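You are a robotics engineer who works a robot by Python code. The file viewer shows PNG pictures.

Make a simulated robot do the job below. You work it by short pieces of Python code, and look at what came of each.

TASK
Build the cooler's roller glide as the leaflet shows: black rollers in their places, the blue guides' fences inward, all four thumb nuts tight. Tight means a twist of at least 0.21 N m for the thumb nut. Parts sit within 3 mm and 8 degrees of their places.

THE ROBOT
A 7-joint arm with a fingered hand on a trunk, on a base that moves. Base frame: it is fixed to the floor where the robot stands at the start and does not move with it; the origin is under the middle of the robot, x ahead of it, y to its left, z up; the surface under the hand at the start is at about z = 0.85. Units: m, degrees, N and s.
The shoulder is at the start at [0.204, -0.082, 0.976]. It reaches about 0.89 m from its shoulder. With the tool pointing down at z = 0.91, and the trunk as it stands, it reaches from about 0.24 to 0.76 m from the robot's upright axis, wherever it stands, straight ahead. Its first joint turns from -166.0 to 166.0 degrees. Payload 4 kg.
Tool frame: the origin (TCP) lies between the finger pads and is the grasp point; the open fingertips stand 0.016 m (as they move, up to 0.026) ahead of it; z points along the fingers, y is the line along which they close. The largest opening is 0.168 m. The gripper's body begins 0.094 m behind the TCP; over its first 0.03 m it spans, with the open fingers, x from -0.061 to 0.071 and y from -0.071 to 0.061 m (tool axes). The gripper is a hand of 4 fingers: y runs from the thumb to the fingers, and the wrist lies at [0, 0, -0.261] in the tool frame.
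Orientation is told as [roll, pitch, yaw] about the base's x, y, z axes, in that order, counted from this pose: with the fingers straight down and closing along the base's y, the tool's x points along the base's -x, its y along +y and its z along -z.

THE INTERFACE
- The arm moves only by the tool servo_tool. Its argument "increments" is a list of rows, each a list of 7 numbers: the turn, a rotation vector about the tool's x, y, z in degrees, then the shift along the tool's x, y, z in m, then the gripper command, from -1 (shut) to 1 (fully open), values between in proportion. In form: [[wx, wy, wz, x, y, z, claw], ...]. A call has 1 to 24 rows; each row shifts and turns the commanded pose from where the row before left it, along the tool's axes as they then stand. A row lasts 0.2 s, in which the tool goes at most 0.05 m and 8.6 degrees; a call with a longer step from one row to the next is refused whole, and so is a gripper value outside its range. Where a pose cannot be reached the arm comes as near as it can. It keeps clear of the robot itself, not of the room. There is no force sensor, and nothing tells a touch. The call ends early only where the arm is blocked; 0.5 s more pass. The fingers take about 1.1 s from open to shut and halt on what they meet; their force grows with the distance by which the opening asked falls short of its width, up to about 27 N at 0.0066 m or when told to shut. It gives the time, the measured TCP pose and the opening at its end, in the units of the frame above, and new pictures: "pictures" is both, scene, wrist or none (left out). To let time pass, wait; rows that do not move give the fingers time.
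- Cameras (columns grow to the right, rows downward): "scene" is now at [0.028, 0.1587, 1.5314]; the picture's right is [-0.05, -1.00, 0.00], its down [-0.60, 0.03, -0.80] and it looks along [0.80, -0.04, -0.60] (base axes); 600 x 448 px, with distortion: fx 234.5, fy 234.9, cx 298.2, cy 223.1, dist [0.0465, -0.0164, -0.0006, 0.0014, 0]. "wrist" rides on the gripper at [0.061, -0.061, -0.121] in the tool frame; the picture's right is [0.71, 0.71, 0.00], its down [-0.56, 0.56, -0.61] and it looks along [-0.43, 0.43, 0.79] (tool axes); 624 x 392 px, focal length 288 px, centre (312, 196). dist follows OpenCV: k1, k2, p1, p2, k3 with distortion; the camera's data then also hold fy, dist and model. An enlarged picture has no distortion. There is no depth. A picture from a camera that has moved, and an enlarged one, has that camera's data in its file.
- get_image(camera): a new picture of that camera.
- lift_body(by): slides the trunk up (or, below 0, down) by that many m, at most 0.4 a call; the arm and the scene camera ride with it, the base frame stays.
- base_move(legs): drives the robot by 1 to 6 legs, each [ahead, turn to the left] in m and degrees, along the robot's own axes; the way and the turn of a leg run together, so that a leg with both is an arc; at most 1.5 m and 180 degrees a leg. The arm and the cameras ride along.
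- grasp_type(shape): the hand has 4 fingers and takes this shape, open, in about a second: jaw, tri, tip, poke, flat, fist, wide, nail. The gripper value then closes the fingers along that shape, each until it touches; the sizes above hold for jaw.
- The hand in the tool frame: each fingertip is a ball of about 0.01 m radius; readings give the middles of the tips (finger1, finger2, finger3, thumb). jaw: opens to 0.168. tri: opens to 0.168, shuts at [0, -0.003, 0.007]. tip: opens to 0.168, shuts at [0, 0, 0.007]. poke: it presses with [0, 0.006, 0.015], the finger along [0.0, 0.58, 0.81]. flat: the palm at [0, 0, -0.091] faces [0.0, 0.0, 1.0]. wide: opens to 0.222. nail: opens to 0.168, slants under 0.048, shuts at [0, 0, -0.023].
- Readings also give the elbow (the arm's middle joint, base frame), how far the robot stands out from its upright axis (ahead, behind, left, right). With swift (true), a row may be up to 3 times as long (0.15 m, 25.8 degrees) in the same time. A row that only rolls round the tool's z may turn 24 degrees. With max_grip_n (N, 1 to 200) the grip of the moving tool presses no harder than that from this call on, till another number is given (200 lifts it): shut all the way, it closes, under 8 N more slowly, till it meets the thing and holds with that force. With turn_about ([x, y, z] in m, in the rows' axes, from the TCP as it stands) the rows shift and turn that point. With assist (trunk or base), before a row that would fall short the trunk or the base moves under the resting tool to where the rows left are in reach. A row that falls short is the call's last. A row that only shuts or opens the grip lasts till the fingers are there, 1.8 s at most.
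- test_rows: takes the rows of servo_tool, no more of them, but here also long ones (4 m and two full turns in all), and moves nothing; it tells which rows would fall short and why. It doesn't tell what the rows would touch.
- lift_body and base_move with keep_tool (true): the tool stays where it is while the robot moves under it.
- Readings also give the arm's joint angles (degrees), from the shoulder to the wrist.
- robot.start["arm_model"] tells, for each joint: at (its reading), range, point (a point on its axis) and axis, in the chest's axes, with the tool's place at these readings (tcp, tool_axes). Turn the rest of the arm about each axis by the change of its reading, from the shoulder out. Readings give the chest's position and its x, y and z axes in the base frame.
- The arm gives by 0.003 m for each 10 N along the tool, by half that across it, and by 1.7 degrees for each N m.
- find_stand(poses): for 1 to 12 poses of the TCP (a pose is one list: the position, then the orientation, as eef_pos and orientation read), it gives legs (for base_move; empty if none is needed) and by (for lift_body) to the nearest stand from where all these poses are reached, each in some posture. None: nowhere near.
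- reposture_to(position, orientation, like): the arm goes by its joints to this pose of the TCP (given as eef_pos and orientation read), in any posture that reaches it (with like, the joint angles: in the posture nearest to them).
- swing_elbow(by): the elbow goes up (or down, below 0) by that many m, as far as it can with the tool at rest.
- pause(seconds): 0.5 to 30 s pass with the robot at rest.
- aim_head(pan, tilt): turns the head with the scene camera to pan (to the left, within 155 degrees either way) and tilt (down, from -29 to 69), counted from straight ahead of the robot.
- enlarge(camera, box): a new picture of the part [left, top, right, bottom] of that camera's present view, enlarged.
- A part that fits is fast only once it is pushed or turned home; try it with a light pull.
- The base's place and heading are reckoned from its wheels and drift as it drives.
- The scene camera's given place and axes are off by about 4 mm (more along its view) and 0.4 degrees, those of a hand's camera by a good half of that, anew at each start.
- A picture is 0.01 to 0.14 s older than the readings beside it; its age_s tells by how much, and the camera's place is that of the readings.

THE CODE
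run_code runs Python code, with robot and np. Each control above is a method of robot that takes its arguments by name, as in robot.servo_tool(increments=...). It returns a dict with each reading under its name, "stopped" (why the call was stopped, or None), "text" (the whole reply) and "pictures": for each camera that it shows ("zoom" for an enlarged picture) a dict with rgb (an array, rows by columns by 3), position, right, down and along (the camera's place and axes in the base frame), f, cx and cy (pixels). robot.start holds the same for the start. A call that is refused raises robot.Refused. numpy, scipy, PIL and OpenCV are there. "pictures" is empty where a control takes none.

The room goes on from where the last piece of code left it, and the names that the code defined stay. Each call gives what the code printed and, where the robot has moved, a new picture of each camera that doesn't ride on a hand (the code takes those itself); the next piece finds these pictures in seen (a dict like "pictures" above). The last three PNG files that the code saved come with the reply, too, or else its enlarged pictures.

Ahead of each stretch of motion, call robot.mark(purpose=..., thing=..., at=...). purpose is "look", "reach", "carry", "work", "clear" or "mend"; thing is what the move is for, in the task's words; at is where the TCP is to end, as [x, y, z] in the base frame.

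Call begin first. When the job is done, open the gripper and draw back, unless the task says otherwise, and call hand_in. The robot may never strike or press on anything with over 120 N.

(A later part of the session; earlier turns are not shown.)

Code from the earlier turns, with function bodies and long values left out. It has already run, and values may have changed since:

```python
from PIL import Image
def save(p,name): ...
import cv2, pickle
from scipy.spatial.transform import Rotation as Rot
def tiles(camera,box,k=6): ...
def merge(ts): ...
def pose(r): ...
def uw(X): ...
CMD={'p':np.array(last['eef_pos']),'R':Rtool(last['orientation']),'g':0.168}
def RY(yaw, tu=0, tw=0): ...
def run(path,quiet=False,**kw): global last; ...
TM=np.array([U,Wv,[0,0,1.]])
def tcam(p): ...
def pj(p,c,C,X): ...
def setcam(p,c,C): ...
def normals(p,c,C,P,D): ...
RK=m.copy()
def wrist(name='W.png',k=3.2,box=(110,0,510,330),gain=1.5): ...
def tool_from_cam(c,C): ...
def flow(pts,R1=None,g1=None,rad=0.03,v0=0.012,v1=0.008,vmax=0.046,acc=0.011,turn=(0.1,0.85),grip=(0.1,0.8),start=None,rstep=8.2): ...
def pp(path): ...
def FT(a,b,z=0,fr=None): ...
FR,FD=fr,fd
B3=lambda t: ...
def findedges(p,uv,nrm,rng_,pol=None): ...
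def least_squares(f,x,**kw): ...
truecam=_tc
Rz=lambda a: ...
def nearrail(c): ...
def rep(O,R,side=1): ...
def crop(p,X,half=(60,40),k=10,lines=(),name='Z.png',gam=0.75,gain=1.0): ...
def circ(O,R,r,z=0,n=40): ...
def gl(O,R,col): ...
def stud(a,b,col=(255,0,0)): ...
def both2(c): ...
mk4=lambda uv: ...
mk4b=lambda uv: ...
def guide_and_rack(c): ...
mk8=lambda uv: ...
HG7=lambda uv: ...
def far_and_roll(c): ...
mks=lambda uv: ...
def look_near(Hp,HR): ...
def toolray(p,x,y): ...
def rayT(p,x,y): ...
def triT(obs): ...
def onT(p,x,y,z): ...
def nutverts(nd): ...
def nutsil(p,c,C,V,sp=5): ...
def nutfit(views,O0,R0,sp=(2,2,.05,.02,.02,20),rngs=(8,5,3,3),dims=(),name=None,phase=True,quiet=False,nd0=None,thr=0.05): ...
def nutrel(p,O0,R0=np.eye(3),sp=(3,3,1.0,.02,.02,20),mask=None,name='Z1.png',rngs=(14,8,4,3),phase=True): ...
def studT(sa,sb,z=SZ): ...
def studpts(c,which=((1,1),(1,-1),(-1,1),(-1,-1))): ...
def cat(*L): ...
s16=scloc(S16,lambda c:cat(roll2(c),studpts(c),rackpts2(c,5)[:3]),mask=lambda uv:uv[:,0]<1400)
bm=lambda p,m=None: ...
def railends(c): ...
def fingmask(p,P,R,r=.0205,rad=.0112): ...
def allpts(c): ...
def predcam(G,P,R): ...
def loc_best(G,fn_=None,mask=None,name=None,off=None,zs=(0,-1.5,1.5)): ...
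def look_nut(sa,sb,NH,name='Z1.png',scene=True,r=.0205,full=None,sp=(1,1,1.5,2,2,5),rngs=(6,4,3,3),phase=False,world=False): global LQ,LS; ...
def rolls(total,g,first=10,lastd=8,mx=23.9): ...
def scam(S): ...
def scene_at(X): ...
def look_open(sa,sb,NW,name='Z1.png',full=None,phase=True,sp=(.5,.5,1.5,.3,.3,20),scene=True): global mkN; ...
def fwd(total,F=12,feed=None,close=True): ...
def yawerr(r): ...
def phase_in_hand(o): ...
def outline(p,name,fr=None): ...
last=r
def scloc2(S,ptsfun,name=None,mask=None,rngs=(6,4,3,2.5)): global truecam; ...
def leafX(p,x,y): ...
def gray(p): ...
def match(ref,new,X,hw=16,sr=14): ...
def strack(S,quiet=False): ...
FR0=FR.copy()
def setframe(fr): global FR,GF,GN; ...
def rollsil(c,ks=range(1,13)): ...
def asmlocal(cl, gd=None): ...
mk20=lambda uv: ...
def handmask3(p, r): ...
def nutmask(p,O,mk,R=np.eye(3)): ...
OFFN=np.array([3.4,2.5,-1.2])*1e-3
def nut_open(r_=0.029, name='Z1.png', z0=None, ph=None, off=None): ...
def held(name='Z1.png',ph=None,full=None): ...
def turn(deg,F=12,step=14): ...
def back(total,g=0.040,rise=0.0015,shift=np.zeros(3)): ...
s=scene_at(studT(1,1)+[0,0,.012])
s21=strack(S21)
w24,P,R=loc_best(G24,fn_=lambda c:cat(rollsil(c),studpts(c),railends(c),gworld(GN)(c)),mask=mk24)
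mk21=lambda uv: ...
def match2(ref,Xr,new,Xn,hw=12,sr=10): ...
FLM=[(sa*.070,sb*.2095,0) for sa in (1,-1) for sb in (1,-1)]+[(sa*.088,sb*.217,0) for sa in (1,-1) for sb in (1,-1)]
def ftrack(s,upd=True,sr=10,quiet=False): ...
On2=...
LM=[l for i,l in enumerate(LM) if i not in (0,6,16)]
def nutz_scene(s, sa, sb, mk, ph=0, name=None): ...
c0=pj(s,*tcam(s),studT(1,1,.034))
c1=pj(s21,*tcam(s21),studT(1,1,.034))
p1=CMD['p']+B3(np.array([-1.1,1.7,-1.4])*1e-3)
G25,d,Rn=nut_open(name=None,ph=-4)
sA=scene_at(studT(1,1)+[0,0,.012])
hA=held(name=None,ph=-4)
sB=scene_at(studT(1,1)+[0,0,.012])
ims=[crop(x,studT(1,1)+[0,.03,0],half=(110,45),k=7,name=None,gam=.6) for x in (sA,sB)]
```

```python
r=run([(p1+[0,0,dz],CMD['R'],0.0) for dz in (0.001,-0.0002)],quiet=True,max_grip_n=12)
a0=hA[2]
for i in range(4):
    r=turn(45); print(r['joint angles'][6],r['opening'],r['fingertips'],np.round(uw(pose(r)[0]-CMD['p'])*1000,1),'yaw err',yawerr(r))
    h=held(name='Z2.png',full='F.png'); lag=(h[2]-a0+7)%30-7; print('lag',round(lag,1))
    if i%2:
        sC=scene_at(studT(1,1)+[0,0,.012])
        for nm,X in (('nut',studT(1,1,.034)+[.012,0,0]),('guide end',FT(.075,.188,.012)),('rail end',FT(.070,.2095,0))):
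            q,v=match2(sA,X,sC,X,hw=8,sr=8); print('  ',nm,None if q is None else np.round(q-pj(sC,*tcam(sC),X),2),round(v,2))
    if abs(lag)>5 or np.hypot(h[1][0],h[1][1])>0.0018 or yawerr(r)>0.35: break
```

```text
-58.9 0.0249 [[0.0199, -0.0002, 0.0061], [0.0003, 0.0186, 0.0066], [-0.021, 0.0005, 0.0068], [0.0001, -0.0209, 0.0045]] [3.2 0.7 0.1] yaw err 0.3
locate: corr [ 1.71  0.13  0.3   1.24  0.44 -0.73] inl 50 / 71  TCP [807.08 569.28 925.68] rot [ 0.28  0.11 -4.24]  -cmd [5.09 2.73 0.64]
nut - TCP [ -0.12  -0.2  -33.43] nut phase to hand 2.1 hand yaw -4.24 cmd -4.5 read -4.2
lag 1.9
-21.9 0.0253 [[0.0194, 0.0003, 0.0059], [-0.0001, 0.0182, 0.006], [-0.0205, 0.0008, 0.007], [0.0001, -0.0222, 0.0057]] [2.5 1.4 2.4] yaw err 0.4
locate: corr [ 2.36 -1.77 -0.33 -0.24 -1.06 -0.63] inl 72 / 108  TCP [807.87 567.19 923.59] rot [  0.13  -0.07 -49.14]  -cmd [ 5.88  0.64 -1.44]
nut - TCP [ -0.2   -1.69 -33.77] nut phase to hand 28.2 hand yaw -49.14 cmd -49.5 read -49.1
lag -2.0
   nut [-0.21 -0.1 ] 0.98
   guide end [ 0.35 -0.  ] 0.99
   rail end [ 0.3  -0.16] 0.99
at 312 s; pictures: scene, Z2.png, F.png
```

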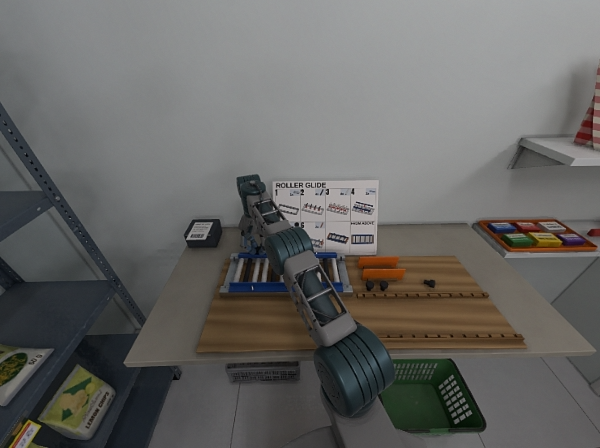

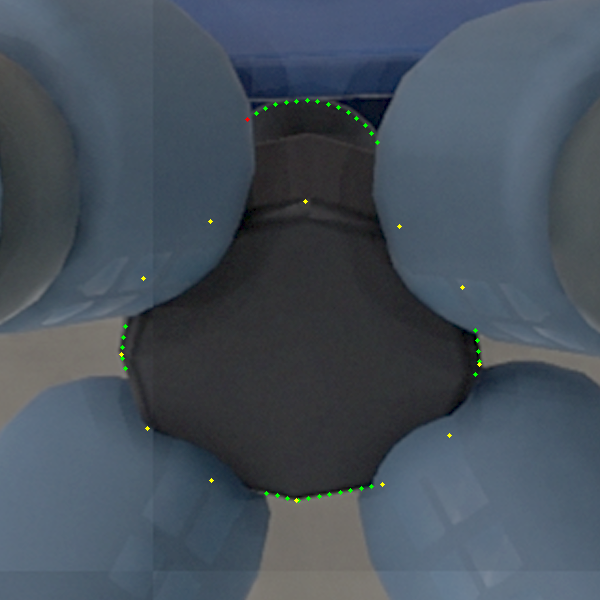

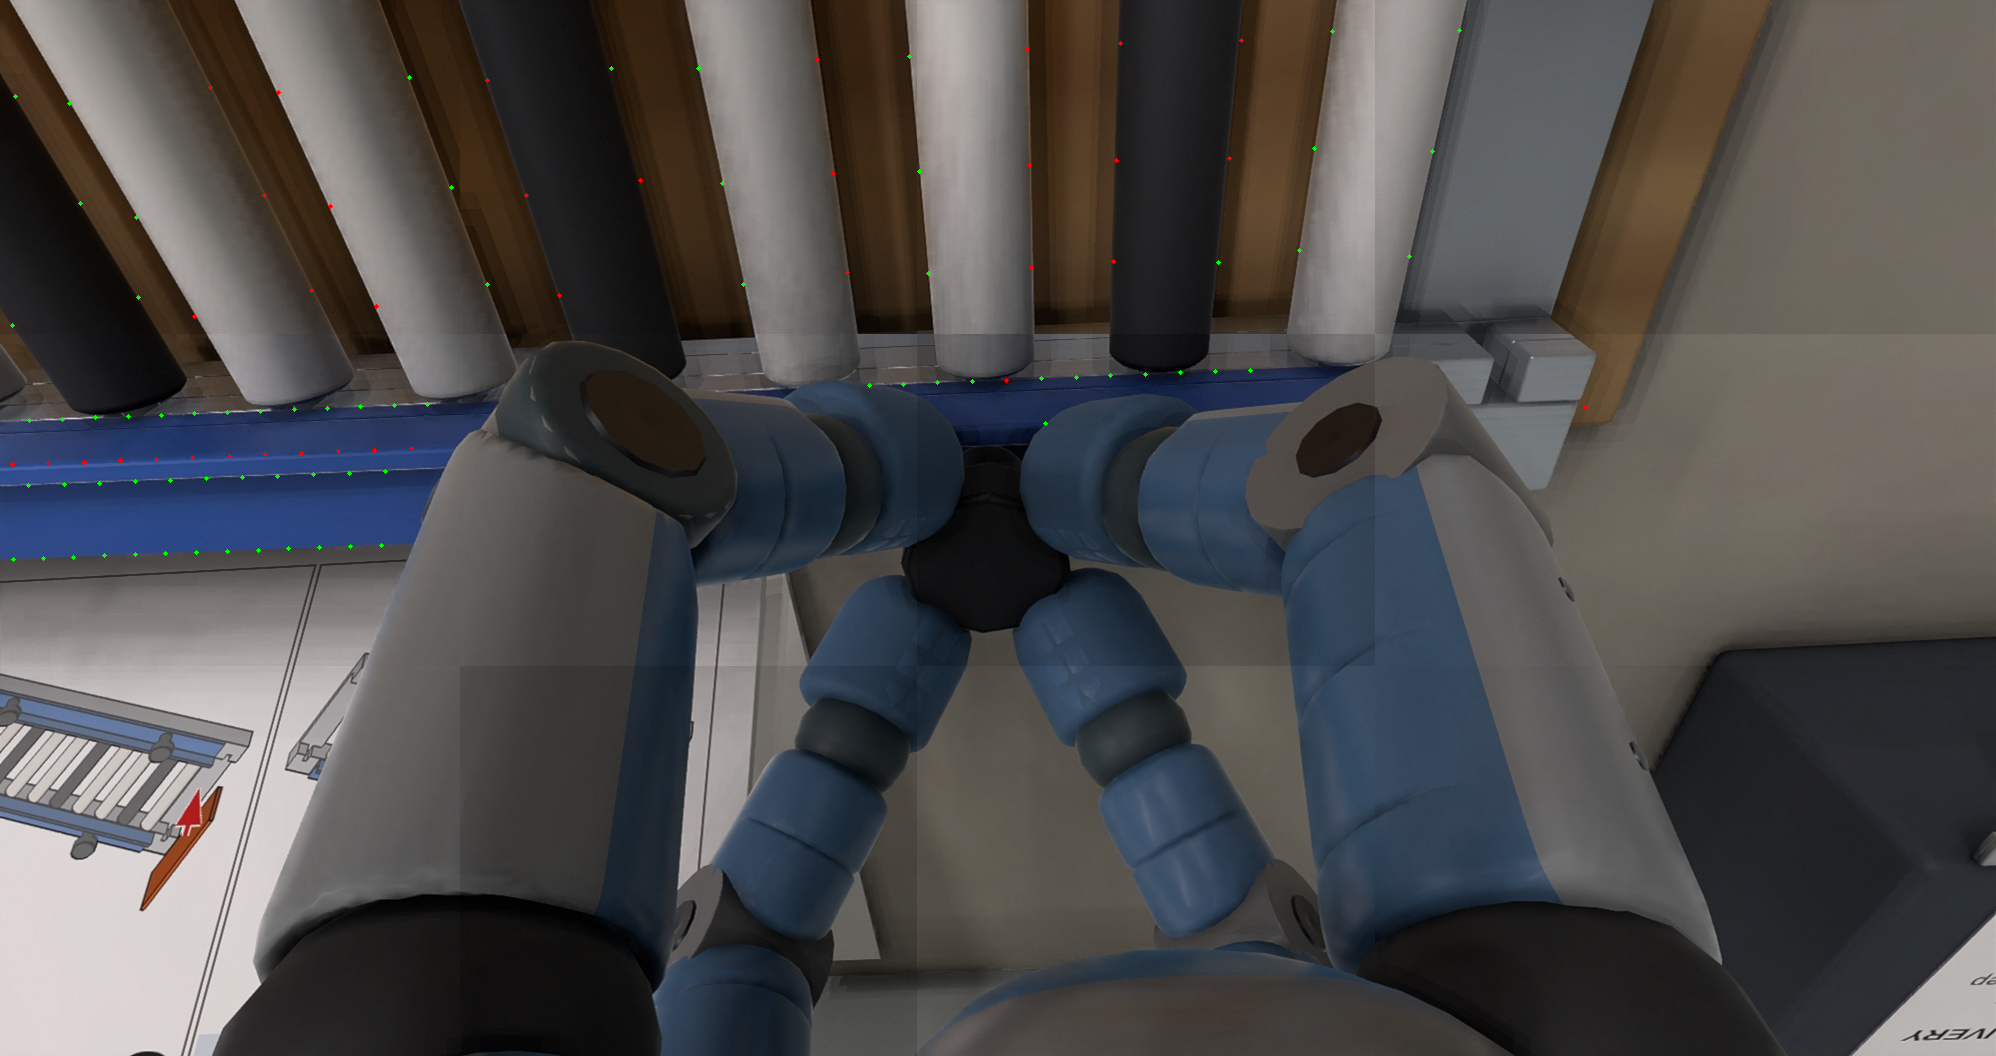

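```python
def relcam(qa,Gb,mka,mkb,n=400):
    # camera motion between two wrist pictures from the same command, by tracked corners
    A=cv2.normalize(gray(qa),None,0,255,cv2.NORM_MINMAX).astype(np.uint8); B=cv2.normalize(gray(Gb),None,0,255,cv2.NORM_MINMAX).astype(np.uint8)
    c,C=tcam(qa); P_,D_,K_=allpts(c); uv,nn=normals(qa,c,C,P_,D_); H,Wd=A.shape
    v=(uv[:,0]>15)&(uv[:,0]<Wd-15)&(uv[:,1]>15)&(uv[:,1]<H-15)&(((P_-c)@C)[:,2]>0.02); P_,uv,nn,K_=P_[v],uv[v],nn[v],K_[v]
    ea,oka,ba=findedges(qa,uv,nn,3,K_); oka&=mka(uv)&mkb(uv)&(ba>0.05)
    P_,ea,nn,K_,uv=P_[oka],ea[oka],nn[oka],K_[oka],uv[oka]; off=ea-uv
    qb,Pb,Rb=loc_best(Gb,mask=mkb); c0,C0=tcam(qb); x=np.zeros(6); cc=lambda x:(c0+x[:3]*1e-3,Rot.from_rotvec(x[3:]*1e-3).as_matrix()@C0)
    for rng_ in (4,2.5):
        e,ok,b=findedges(Gb,pj(Gb,*cc(x),P_)+off,nn,rng_,K_); ok&=b>0.05
        f=lambda x:np.r_[(((pj(Gb,*cc(x),P_)+off-e)*nn).sum(1))[ok]/.3,x/3]
        z=least_squares(f,x,loss='cauchy'); x=z.x
    Pa,Ra=tool_from_cam(c,C); Pb,Rb=tool_from_cam(*cc(x))
    rv=Rot.from_matrix(Rb@Ra.T).as_rotvec(degrees=True)
    print('moved',np.round((Pb-Pa)*1000,2),'turned',np.round(rv,3),'n',int(ok.sum()),'rms',round(float(np.median(np.abs(z.fun[:-6]))*.3),2)); return rv
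def springback(h,g=0.040):
    mka=nutmask(predcam(h[0],TM@CMD['p']+OFFN,TM@CMD['R']),TM@CMD['p']+OFFN+h[1],handmask3(h[0],.0205))
    qa,Pa,Ra=loc_best(h[0],mask=mka); ra=last
    r=run([(CMD['p'],CMD['R'],g)]*2,quiet=True); print('yaw read',yawerr(ra),'->',yawerr(r),'j7',ra['joint angles'][6],'->',r['joint angles'][6])
    G,d,Rn=nut_open()
    mkb=nutmask(predcam(G,TM@CMD['p']+OFFN,TM@CMD['R']),TM@CMD['p']+OFFN+d,handmask3(G,.029))
    rv=relcam(qa,G,mka,mkb); print('twist held: %.2f N m'%(-rv[2]/1.7)); return G,d,Rn
G26,d,Rn=springback(h)
```

```text
locate: corr [ 2.36 -1.77 -0.33 -0.24 -1.06 -0.63] inl 72 / 108  TCP [807.87 567.19 923.59] rot [  0.13  -0.07 -49.14]  -cmd [ 5.88  0.64 -1.44]
yaw read 0.4 -> -0.1 j7 -21.9 -> -22.4
nut: O [805.59 568.65 890.79] axis [ 0.003 -0.001  1.   ] shift [ 0.2  -0.4   0.45  0.05  0.14 -5.79] sd [0.14 0.09 0.21 0.23 0.2  0.76] inl [(95, 100)] sc 0.47
nut - TCP [  0.2   -0.4  -33.05] phase -5.8
locate: corr [ 2.24 -3.07 -1.26 -0.22 -0.85  0.14] inl 60 / 91  TCP [807.73 565.97 922.65] rot [  0.14   0.08 -49.59]  -cmd [ 5.75 -0.58 -2.39]
moved [-0.16 -1.22 -1.03] turned [ 0.051  0.165 -0.405] n 84 rms 0.07
twist held: 0.24 N m
at 314 s; pictures: scene, Z1.png
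```

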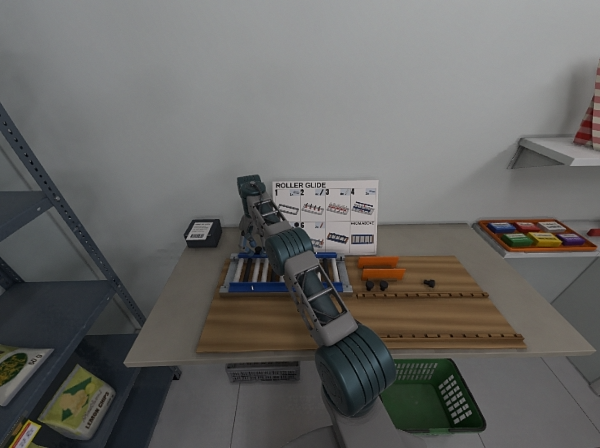

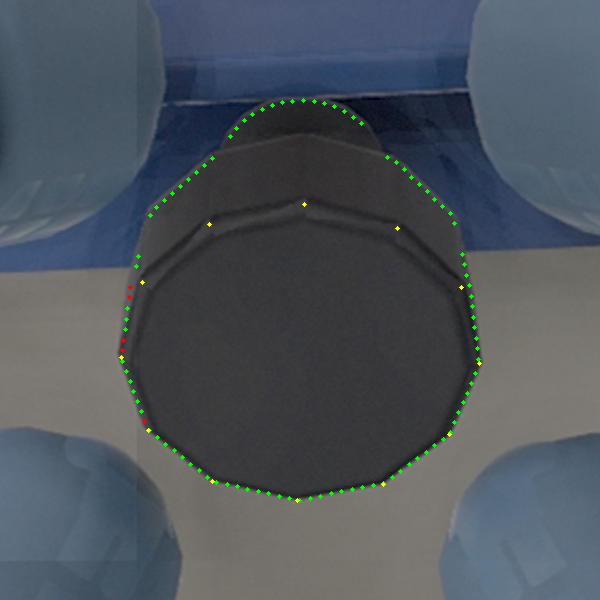

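```python
p1=CMD['p']+[0,0,0.0005]
r=run([(p1,CMD['R'],0.0),(p1,CMD['R'],0.0)],quiet=True,max_grip_n=22)
r=turn(20,F=22,step=6); print(r['joint angles'][6],r['opening'],r['fingertips'],np.round(uw(pose(r)[0]-CMD['p'])*1000,1),'yaw err',yawerr(r))
h=held(name='Z2.png',full='F.png'); print('nut phase',(h[2]+h[3]+15)%30-15)
```

```text
-8.1 0.0225 [[0.0172, 0.0002, 0.0063], [-0.0001, 0.0186, 0.0058], [-0.021, -0.0006, 0.0057], [-0.0004, -0.02, 0.0053]] [ 2.4  0.5 -0.6] yaw err 0.9
locate: corr [ 1.24 -1.48  1.27 -1.62  0.53  1.29] inl 152 / 170  TCP [806.61 567.48 924.12] rot [ -0.     0.07 -68.53]  -cmd [ 4.62  0.92 -1.41]
nut - TCP [  0.74  -1.15 -33.4 ] nut phase to hand 8.5 hand yaw -68.53 cmd -69.5 read -68.6
nut phase 14.970582833047871
at 316 s; pictures: scene, Z2.png, F.png
```

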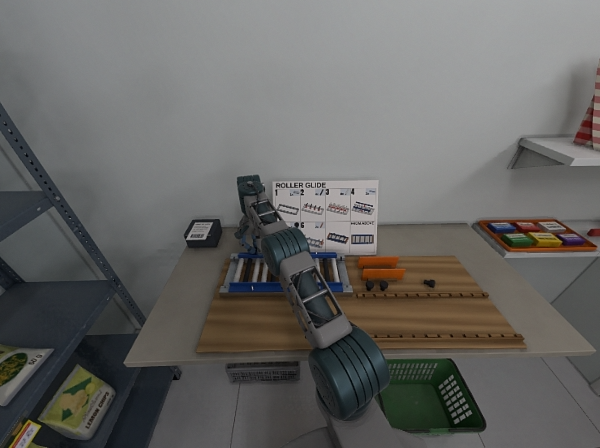

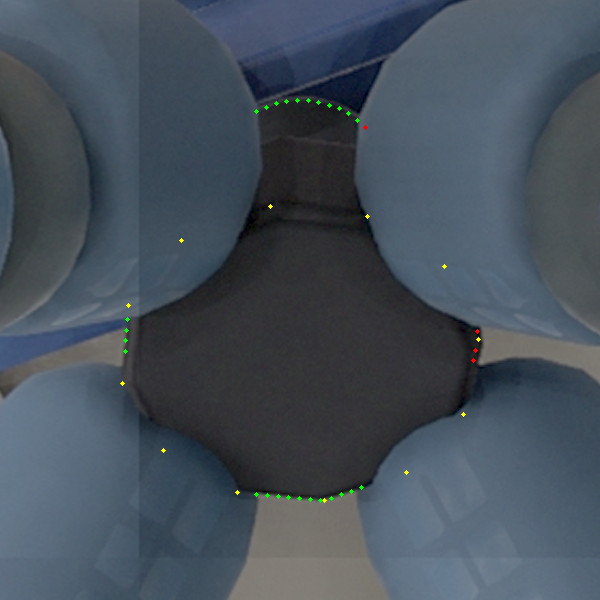

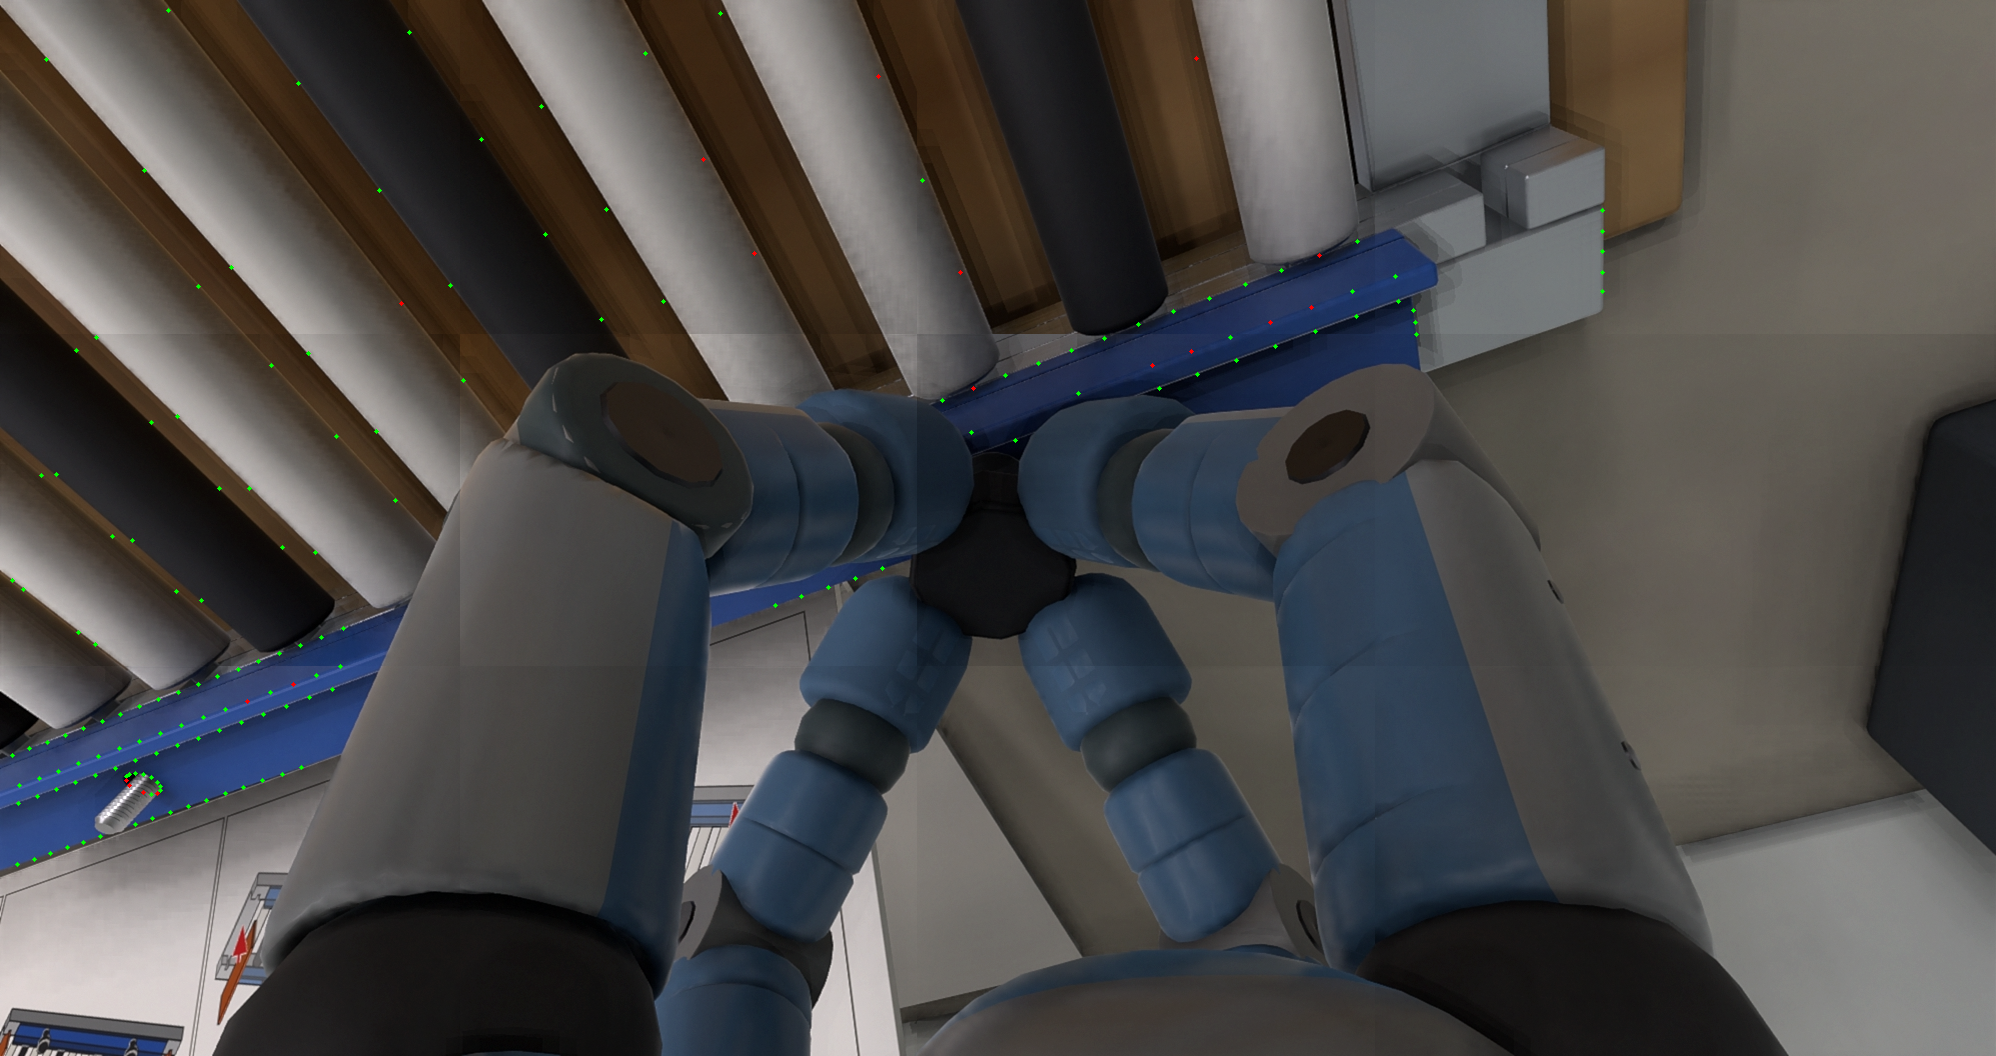

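```python
robot.mark(purpose='clear',thing='thumb nut',at=[float(x) for x in CMD['p']+[0,0,0.04]])
G27,d,Rn=springback(h)
S22=merge(tiles('scene',[205,205,500,315])); s22=strack(S22); save(S22,'S22.png'); ftrack(s22)
N1=nutfit([(s22,None)],np.array([.6515,.172,.86]),np.eye(3),rngs=(12,8,5,3))
N2=nutfit([(s22,None)],np.array([.6505,.124,.86]),np.eye(3),rngs=(12,8,5,3))
print('plate top corners',[np.round(onT(s22,x,y,.9147)*1000,1) for x,y in ((947,381),(1192,378),(922,309),(1155,306))])
crop(s22,np.array([.70,.115,.89]),half=(190,130),k=4,name='Z2.png');
```

```text
locate: corr [ 1.24 -1.48  1.27 -1.62  0.53  1.29] inl 152 / 170  TCP [806.61 567.48 924.12] rot [ -0.     0.07 -68.53]  -cmd [ 4.62  0.92 -1.41]
yaw read 0.9 -> -0.1 j7 -8.1 -> -7.7
nut: O [806.33 567.9  891.02] axis [0.    0.001 1.   ] shift [ 0.94 -1.15  0.18 -0.05  0.02 14.25] sd [0.13 0.1  0.22 0.21 0.21 0.82] inl [(90, 98)] sc 0.57
nut - TCP [  0.94  -1.15 -33.32] phase 14.3
locate: corr [ 1.63 -2.57 -0.04 -0.05 -0.58 -0.63] inl 129 / 164  TCP [807.07 566.42 922.84] rot [ -0.04   0.06 -69.64]  -cmd [ 5.08 -0.13 -2.69]
moved [ 0.01  0.08 -0.2 ] turned [ 0.044  0.056 -1.077] n 126 rms 0.08
twist held: 0.63 N m
scene track 10 [ 0.23 -0.09 -0.08 -0.34 -0.03  0.53] rms 0.22
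frame 7 corr [ 0.35 -0.03 -0.69] res 0.78 -> [720.45 456.41] -1.6
nut: O [651.97 171.9  860.  ] axis [0. 0. 1.] shift [ 0.47 -0.1   0.   -0.    0.    0.9 ] sd [0.17 0.13 0.05 0.02 0.02 3.49] inl [(53, 53)] sc 0.06
nut: O [651.17 123.92 860.  ] axis [0. 0. 1.] shift [  0.67  -0.08   0.    -0.     0.   -11.25] sd [0.16 0.13 0.05 0.02 0.02 2.74] inl [(55, 55)] sc 0.06
plate top corners [array([696.1, 186.6, 914.7]), array([694. ,  41.6, 914.7]), array([755.8, 187. , 914.7]), array([754. ,  41.1, 914.7])]
at 318 s; pictures: scene, Z1.png, S22.png, Z2.png
```

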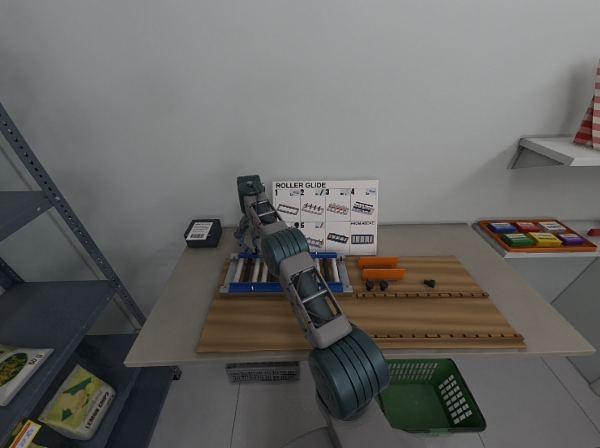

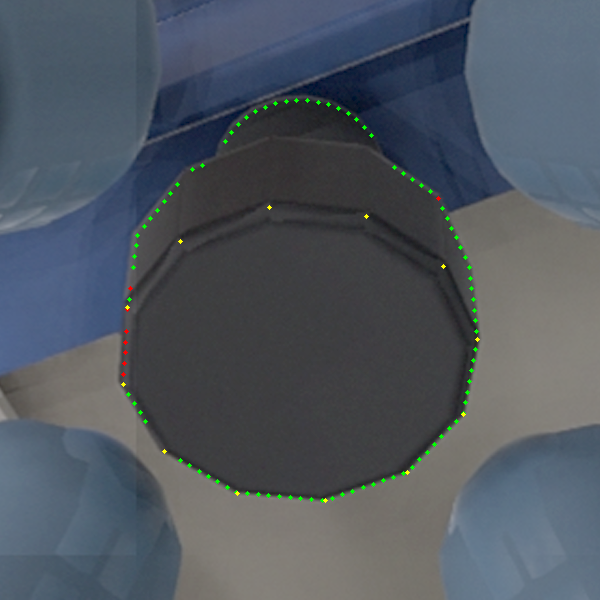

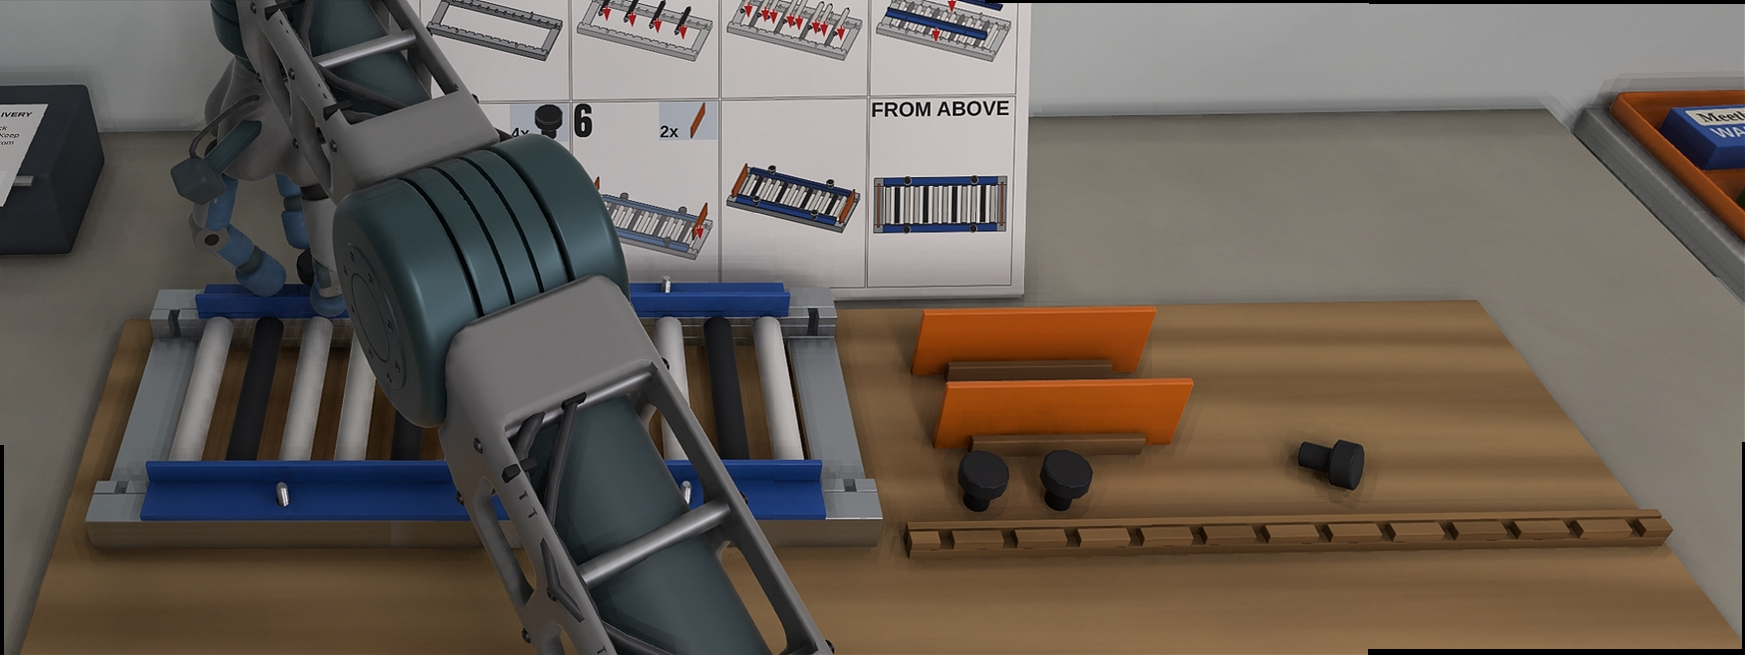

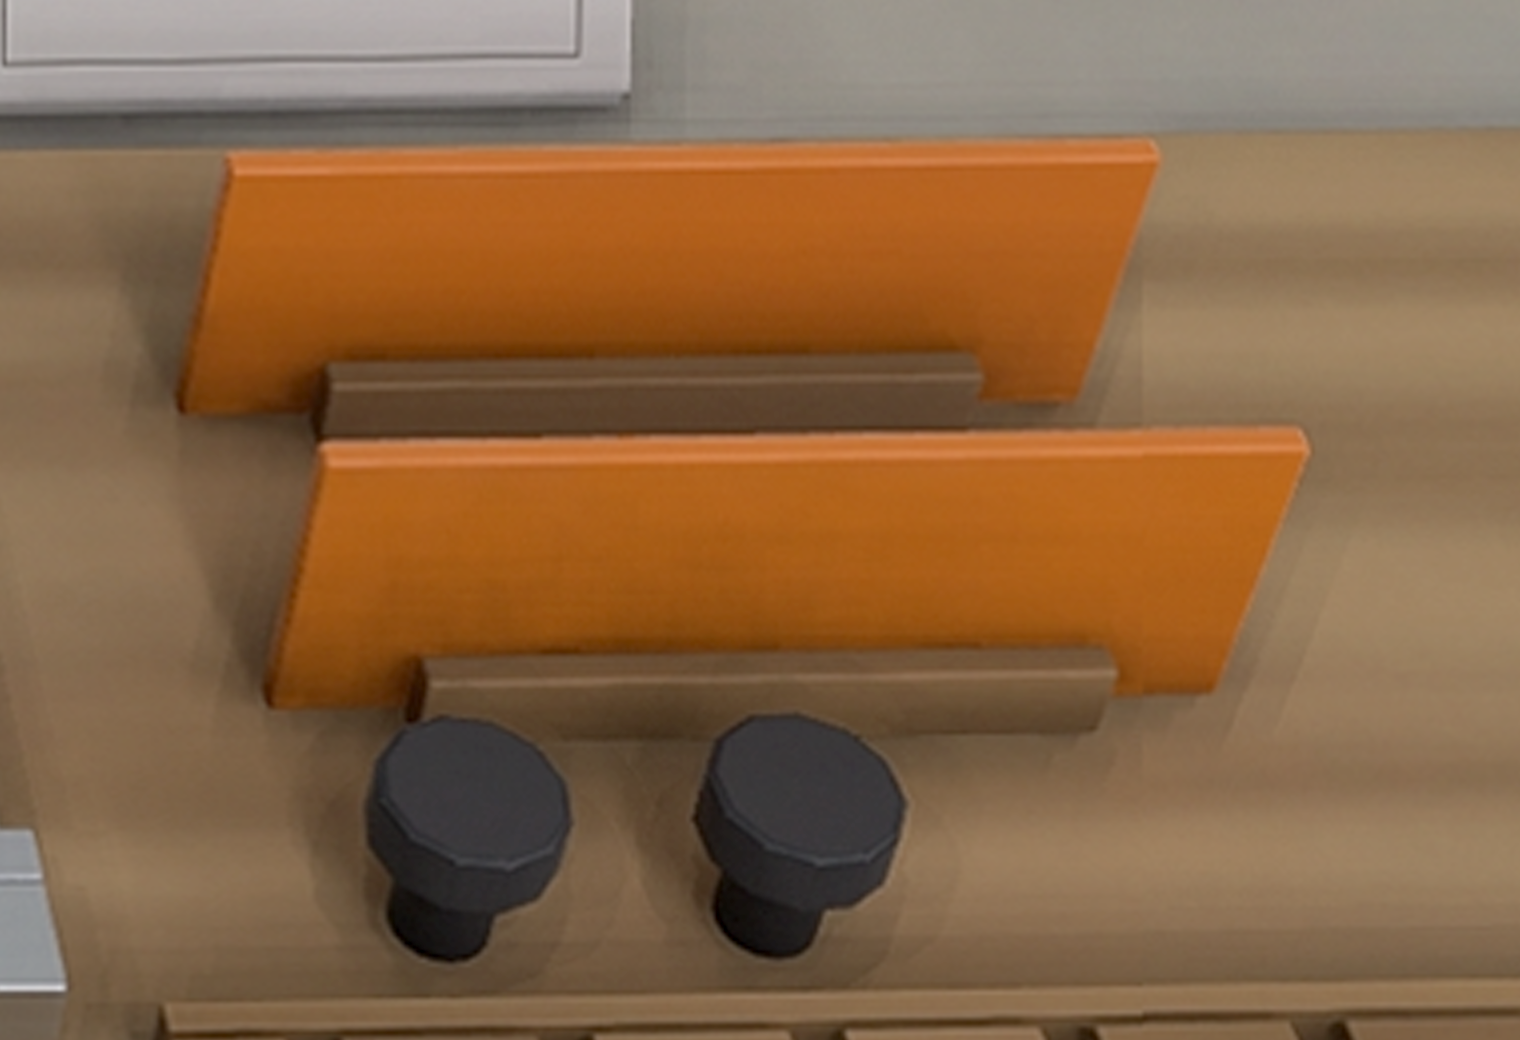

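```python
def nut_grip_pose(N,yaw=-45,tw=-12):
    R=RY(yaw,tw=tw); z=TM@R[:,2]; return N[0]+[0,0,.0245]-z*.0063,R
Pg,Rg_=nut_grip_pose(N1)
tgt=B3(Pg-np.array([2.0,0.7,-1.2])*1e-3+[0,0,.027])
robot.mark(purpose='reach',thing='thumb nut',at=[float(x) for x in B3(Pg)])
a=CMD['p'].copy(); a[2]=0.966; b=tgt.copy(); b[2]=0.966
path=flow([a,b,tgt],Rg_,0.036,rad=0.02,v0=0.008,v1=0.007,turn=(0.2,0.8),grip=(0.4,0.401))
pp(path); r=run(path)
def nut_look(O0,R0,r_=.027,name='Z1.png',full=None,sp=(3,3,1.5,.05,.05,20),phase=True,off=np.array([2.0,0.7,-1.2])*1e-3,rngs=(16,8,4,3),gripped=False):
    G=wrist(full,box=(0,0,624,330),gain=1.3); Rr=TM@pose(last)[1]; P=TM@CMD['p']+off; q=setcam(G,*truecam(predcam(G,P,Rr)))
    mk=fingmask(q,P,Rr,r=r_,rad=.0098 if gripped else .0108)
    O,Rn=nutfit([(q,mk)],O0,R0,sp=sp,name=name,thr=.04,rngs=rngs,phase=phase)
    hc=O+Rn[:,2]*.0245; print('head centre - tips centre',np.round((hc-(P+Rr[:,2]*.0063))*1000,2),' axis in tool',np.round(Rr.T@Rn[:,2],3))
    return O,Rn,P,Rr,q
o=nut_look(N1[0],N1[1],full='F.png')
```

```text
16 rows
[[802. 802. 793. 779. 763. 748. 732. 716. 700. 685. 670. 658. 650. 649. 649. 649.]
 [567. 566. 543. 507. 467. 426. 386. 345. 305. 264. 227. 195. 173. 171. 171. 171.]
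 [935. 954. 966. 966. 966. 966. 966. 966. 966. 966. 966. 966. 957. 938. 925. 919.]]
t 321.5 uwz [649.4 171.6 916.9] rot(u,w,z) [  0.11 -11.93 -45.16] err mm [ 0.7  0.4 -2. ] deg [ 0.15  0.07 -0.16] open 0.0366 stop None
   q [36.2, -33.6, 0.0, 126.5, -0.5, 41.6, -45.9] tips [[0.0264, -0.0004, 0.0063], [-0.0005, 0.027, 0.0057], [-0.0277, 0.0001, 0.0068], [0.0004, -0.0265, 0.0074]] chest z 1.0515
nut: O [652.67 172.21 859.98] axis [0. 0. 1.] shift [ 0.7   0.31 -0.02 -0.    0.01  4.16] sd [0.22 0.05 0.27 0.05 0.05 1.3 ] inl [(66, 66)] sc 0.39
head centre - tips centre [  0.71   0.3  -27.02]  axis in tool [-0.144  0.148 -0.978]
at 322 s; pictures: scene, F.png, Z1.png
```

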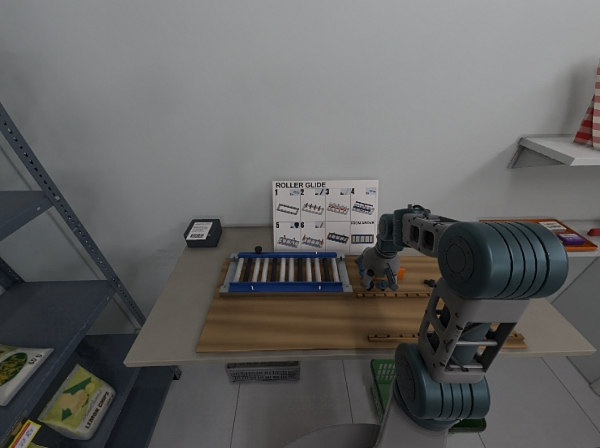

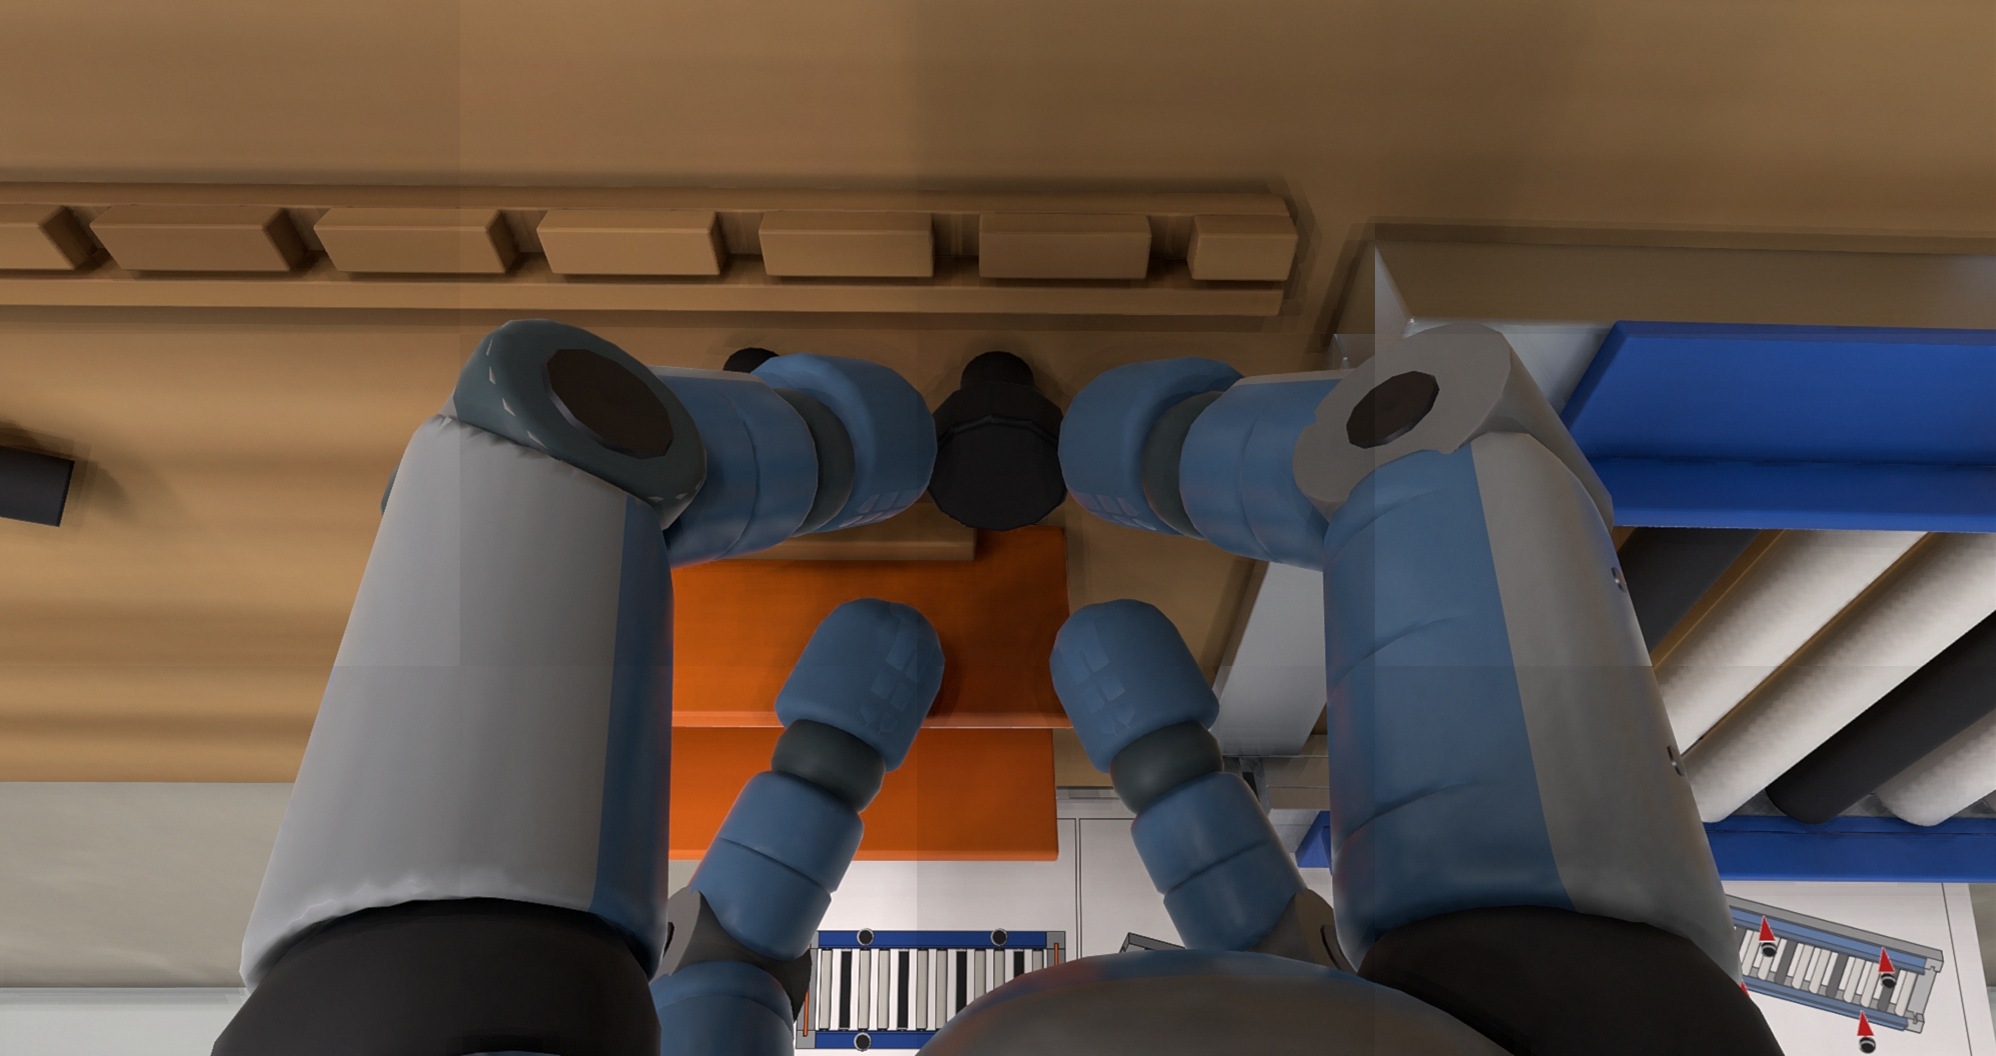

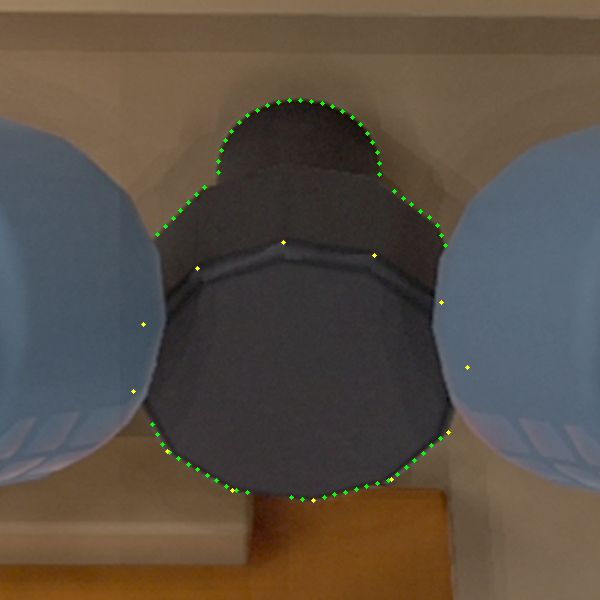

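```python
q=o[4]
print('rack far edge',[np.round(onT(q,x,y,.8745)*1000,1) for x,y in ((1000,312),(700,309),(1270,316))],'near edge of its back wall',np.round(onT(q,1000,288,.8745)*1000,1))
print('plate near top edge',np.round(onT(q,1000,713,.9147)*1000,1),'far',np.round(onT(q,1000,727,.9147)*1000,1),'bottom',np.round(onT(q,1020,527,.860)*1000,1))
print(RK)
crop(q,np.array([.63,.172,.8745]),half=(150,90),k=4,name='Z2.png');
```

```text
rack far edge [array([628.3, 172.8, 874.5]), array([627.5, 121.1, 874.5]), array([629.2, 219.6, 874.5])] near edge of its back wall [623.8 172.8 874.5]
plate near top edge [691.4 172.6 914.7] far [696.3 172.6 914.7] bottom [693.3 177.6 860. ]
[ 0.5456  0.2006 -0.0056  0.8745  0.8707  0.0355  0.009   0.065   0.0724  0.0789  0.004 ]
at 322 s; pictures: Z2.png
```

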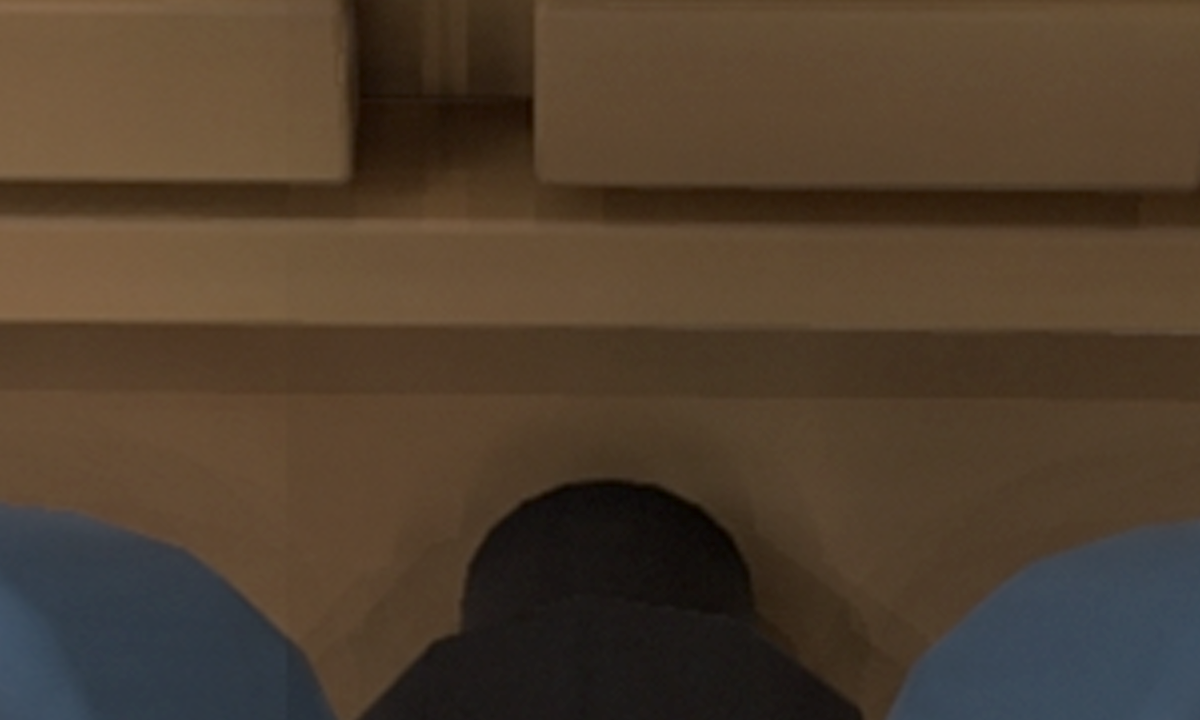

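```python
def nut_down(o,zc=.0263,tw=-9,yaw=-45,g=0.033):
    O,Rn,P,Rr,q=o; R2=RY(yaw,tw=tw); want=O+[0,0,zc]-(TM@R2[:,2])*.0063; dl=want-P
    p0=CMD['p'].copy(); lat=B3(np.array([dl[0],dl[1],0])); R0=CMD['R']; rv=Rot.from_matrix(R2@R0.T).as_rotvec()
    path=[(p0+lat*min(1,k*.6)+[0,0,f_*dl[2]],Rot.from_rotvec(rv*min(1,k*.6)).as_matrix()@R0,g) for k,f_ in enumerate((.1,.3,.55,.78,.93,1),1)]
    run(path,quiet=True); return nut_look(O,Rn,r_=g/2+.009,phase=False,rngs=(10,6,4,3))
o=nut_down(o)
e=(o[0]+[0,0,.0263]-(o[2]+o[3][:,2]*.0063))*1000; print(np.round(e,2))
if np.hypot(e[0],e[1])<1.3 and abs(e[2])<1.4:
    r=run([(CMD['p'],CMD['R'],0.0)]*2,max_grip_n=12)
    o=nut_look(o[0],o[1],r_=.0205,phase=False,rngs=(10,6,4,3),gripped=True,sp=(2,2,1,3,3,10),name='Z2.png',full='F.png')
```

```text
nut: O [653.16 171.62 859.05] axis [ 0. -0.  1.] shift [ 0.49 -0.59 -0.93  0.01  0.   -1.34] sd [0.26 0.05 0.35 0.05 0.05 1.48] inl [(45, 52)] sc 0.74
head centre - tips centre [ 0.5  -0.63 -2.73]  axis in tool [-0.107  0.114 -0.988]
[ 0.49 -0.62 -0.93]
t 324.1 uwz [651.  173.9 892. ] rot(u,w,z) [  0.22  -9.04 -45.22] err mm [ 1.3  2.4 -1.7] deg [ 0.25 -0.04 -0.22] open 0.022 stop None
   q [35.5, -32.7, 5.1, 125.5, -0.6, 40.3, -46.0] tips [[0.0193, 0.0006, 0.0077], [-0.0005, 0.0201, 0.0058], [-0.021, 0.0003, 0.0063], [0.0003, -0.0201, 0.0052]] chest z 1.0515
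nut: O [654.39 171.54 859.25] axis [0.012 0.034 0.999] shift [ 1.23 -0.09  0.21 -1.94  0.68  0.92] sd [0.33 0.22 0.51 0.59 1.17 2.49] inl [(23, 25)] sc 0.54
head centre - tips centre [ 2.01  0.12 -2.54]  axis in tool [-0.092  0.146 -0.985]
at 324 s; pictures: scene, Z1.png, F.png, Z2.png
```

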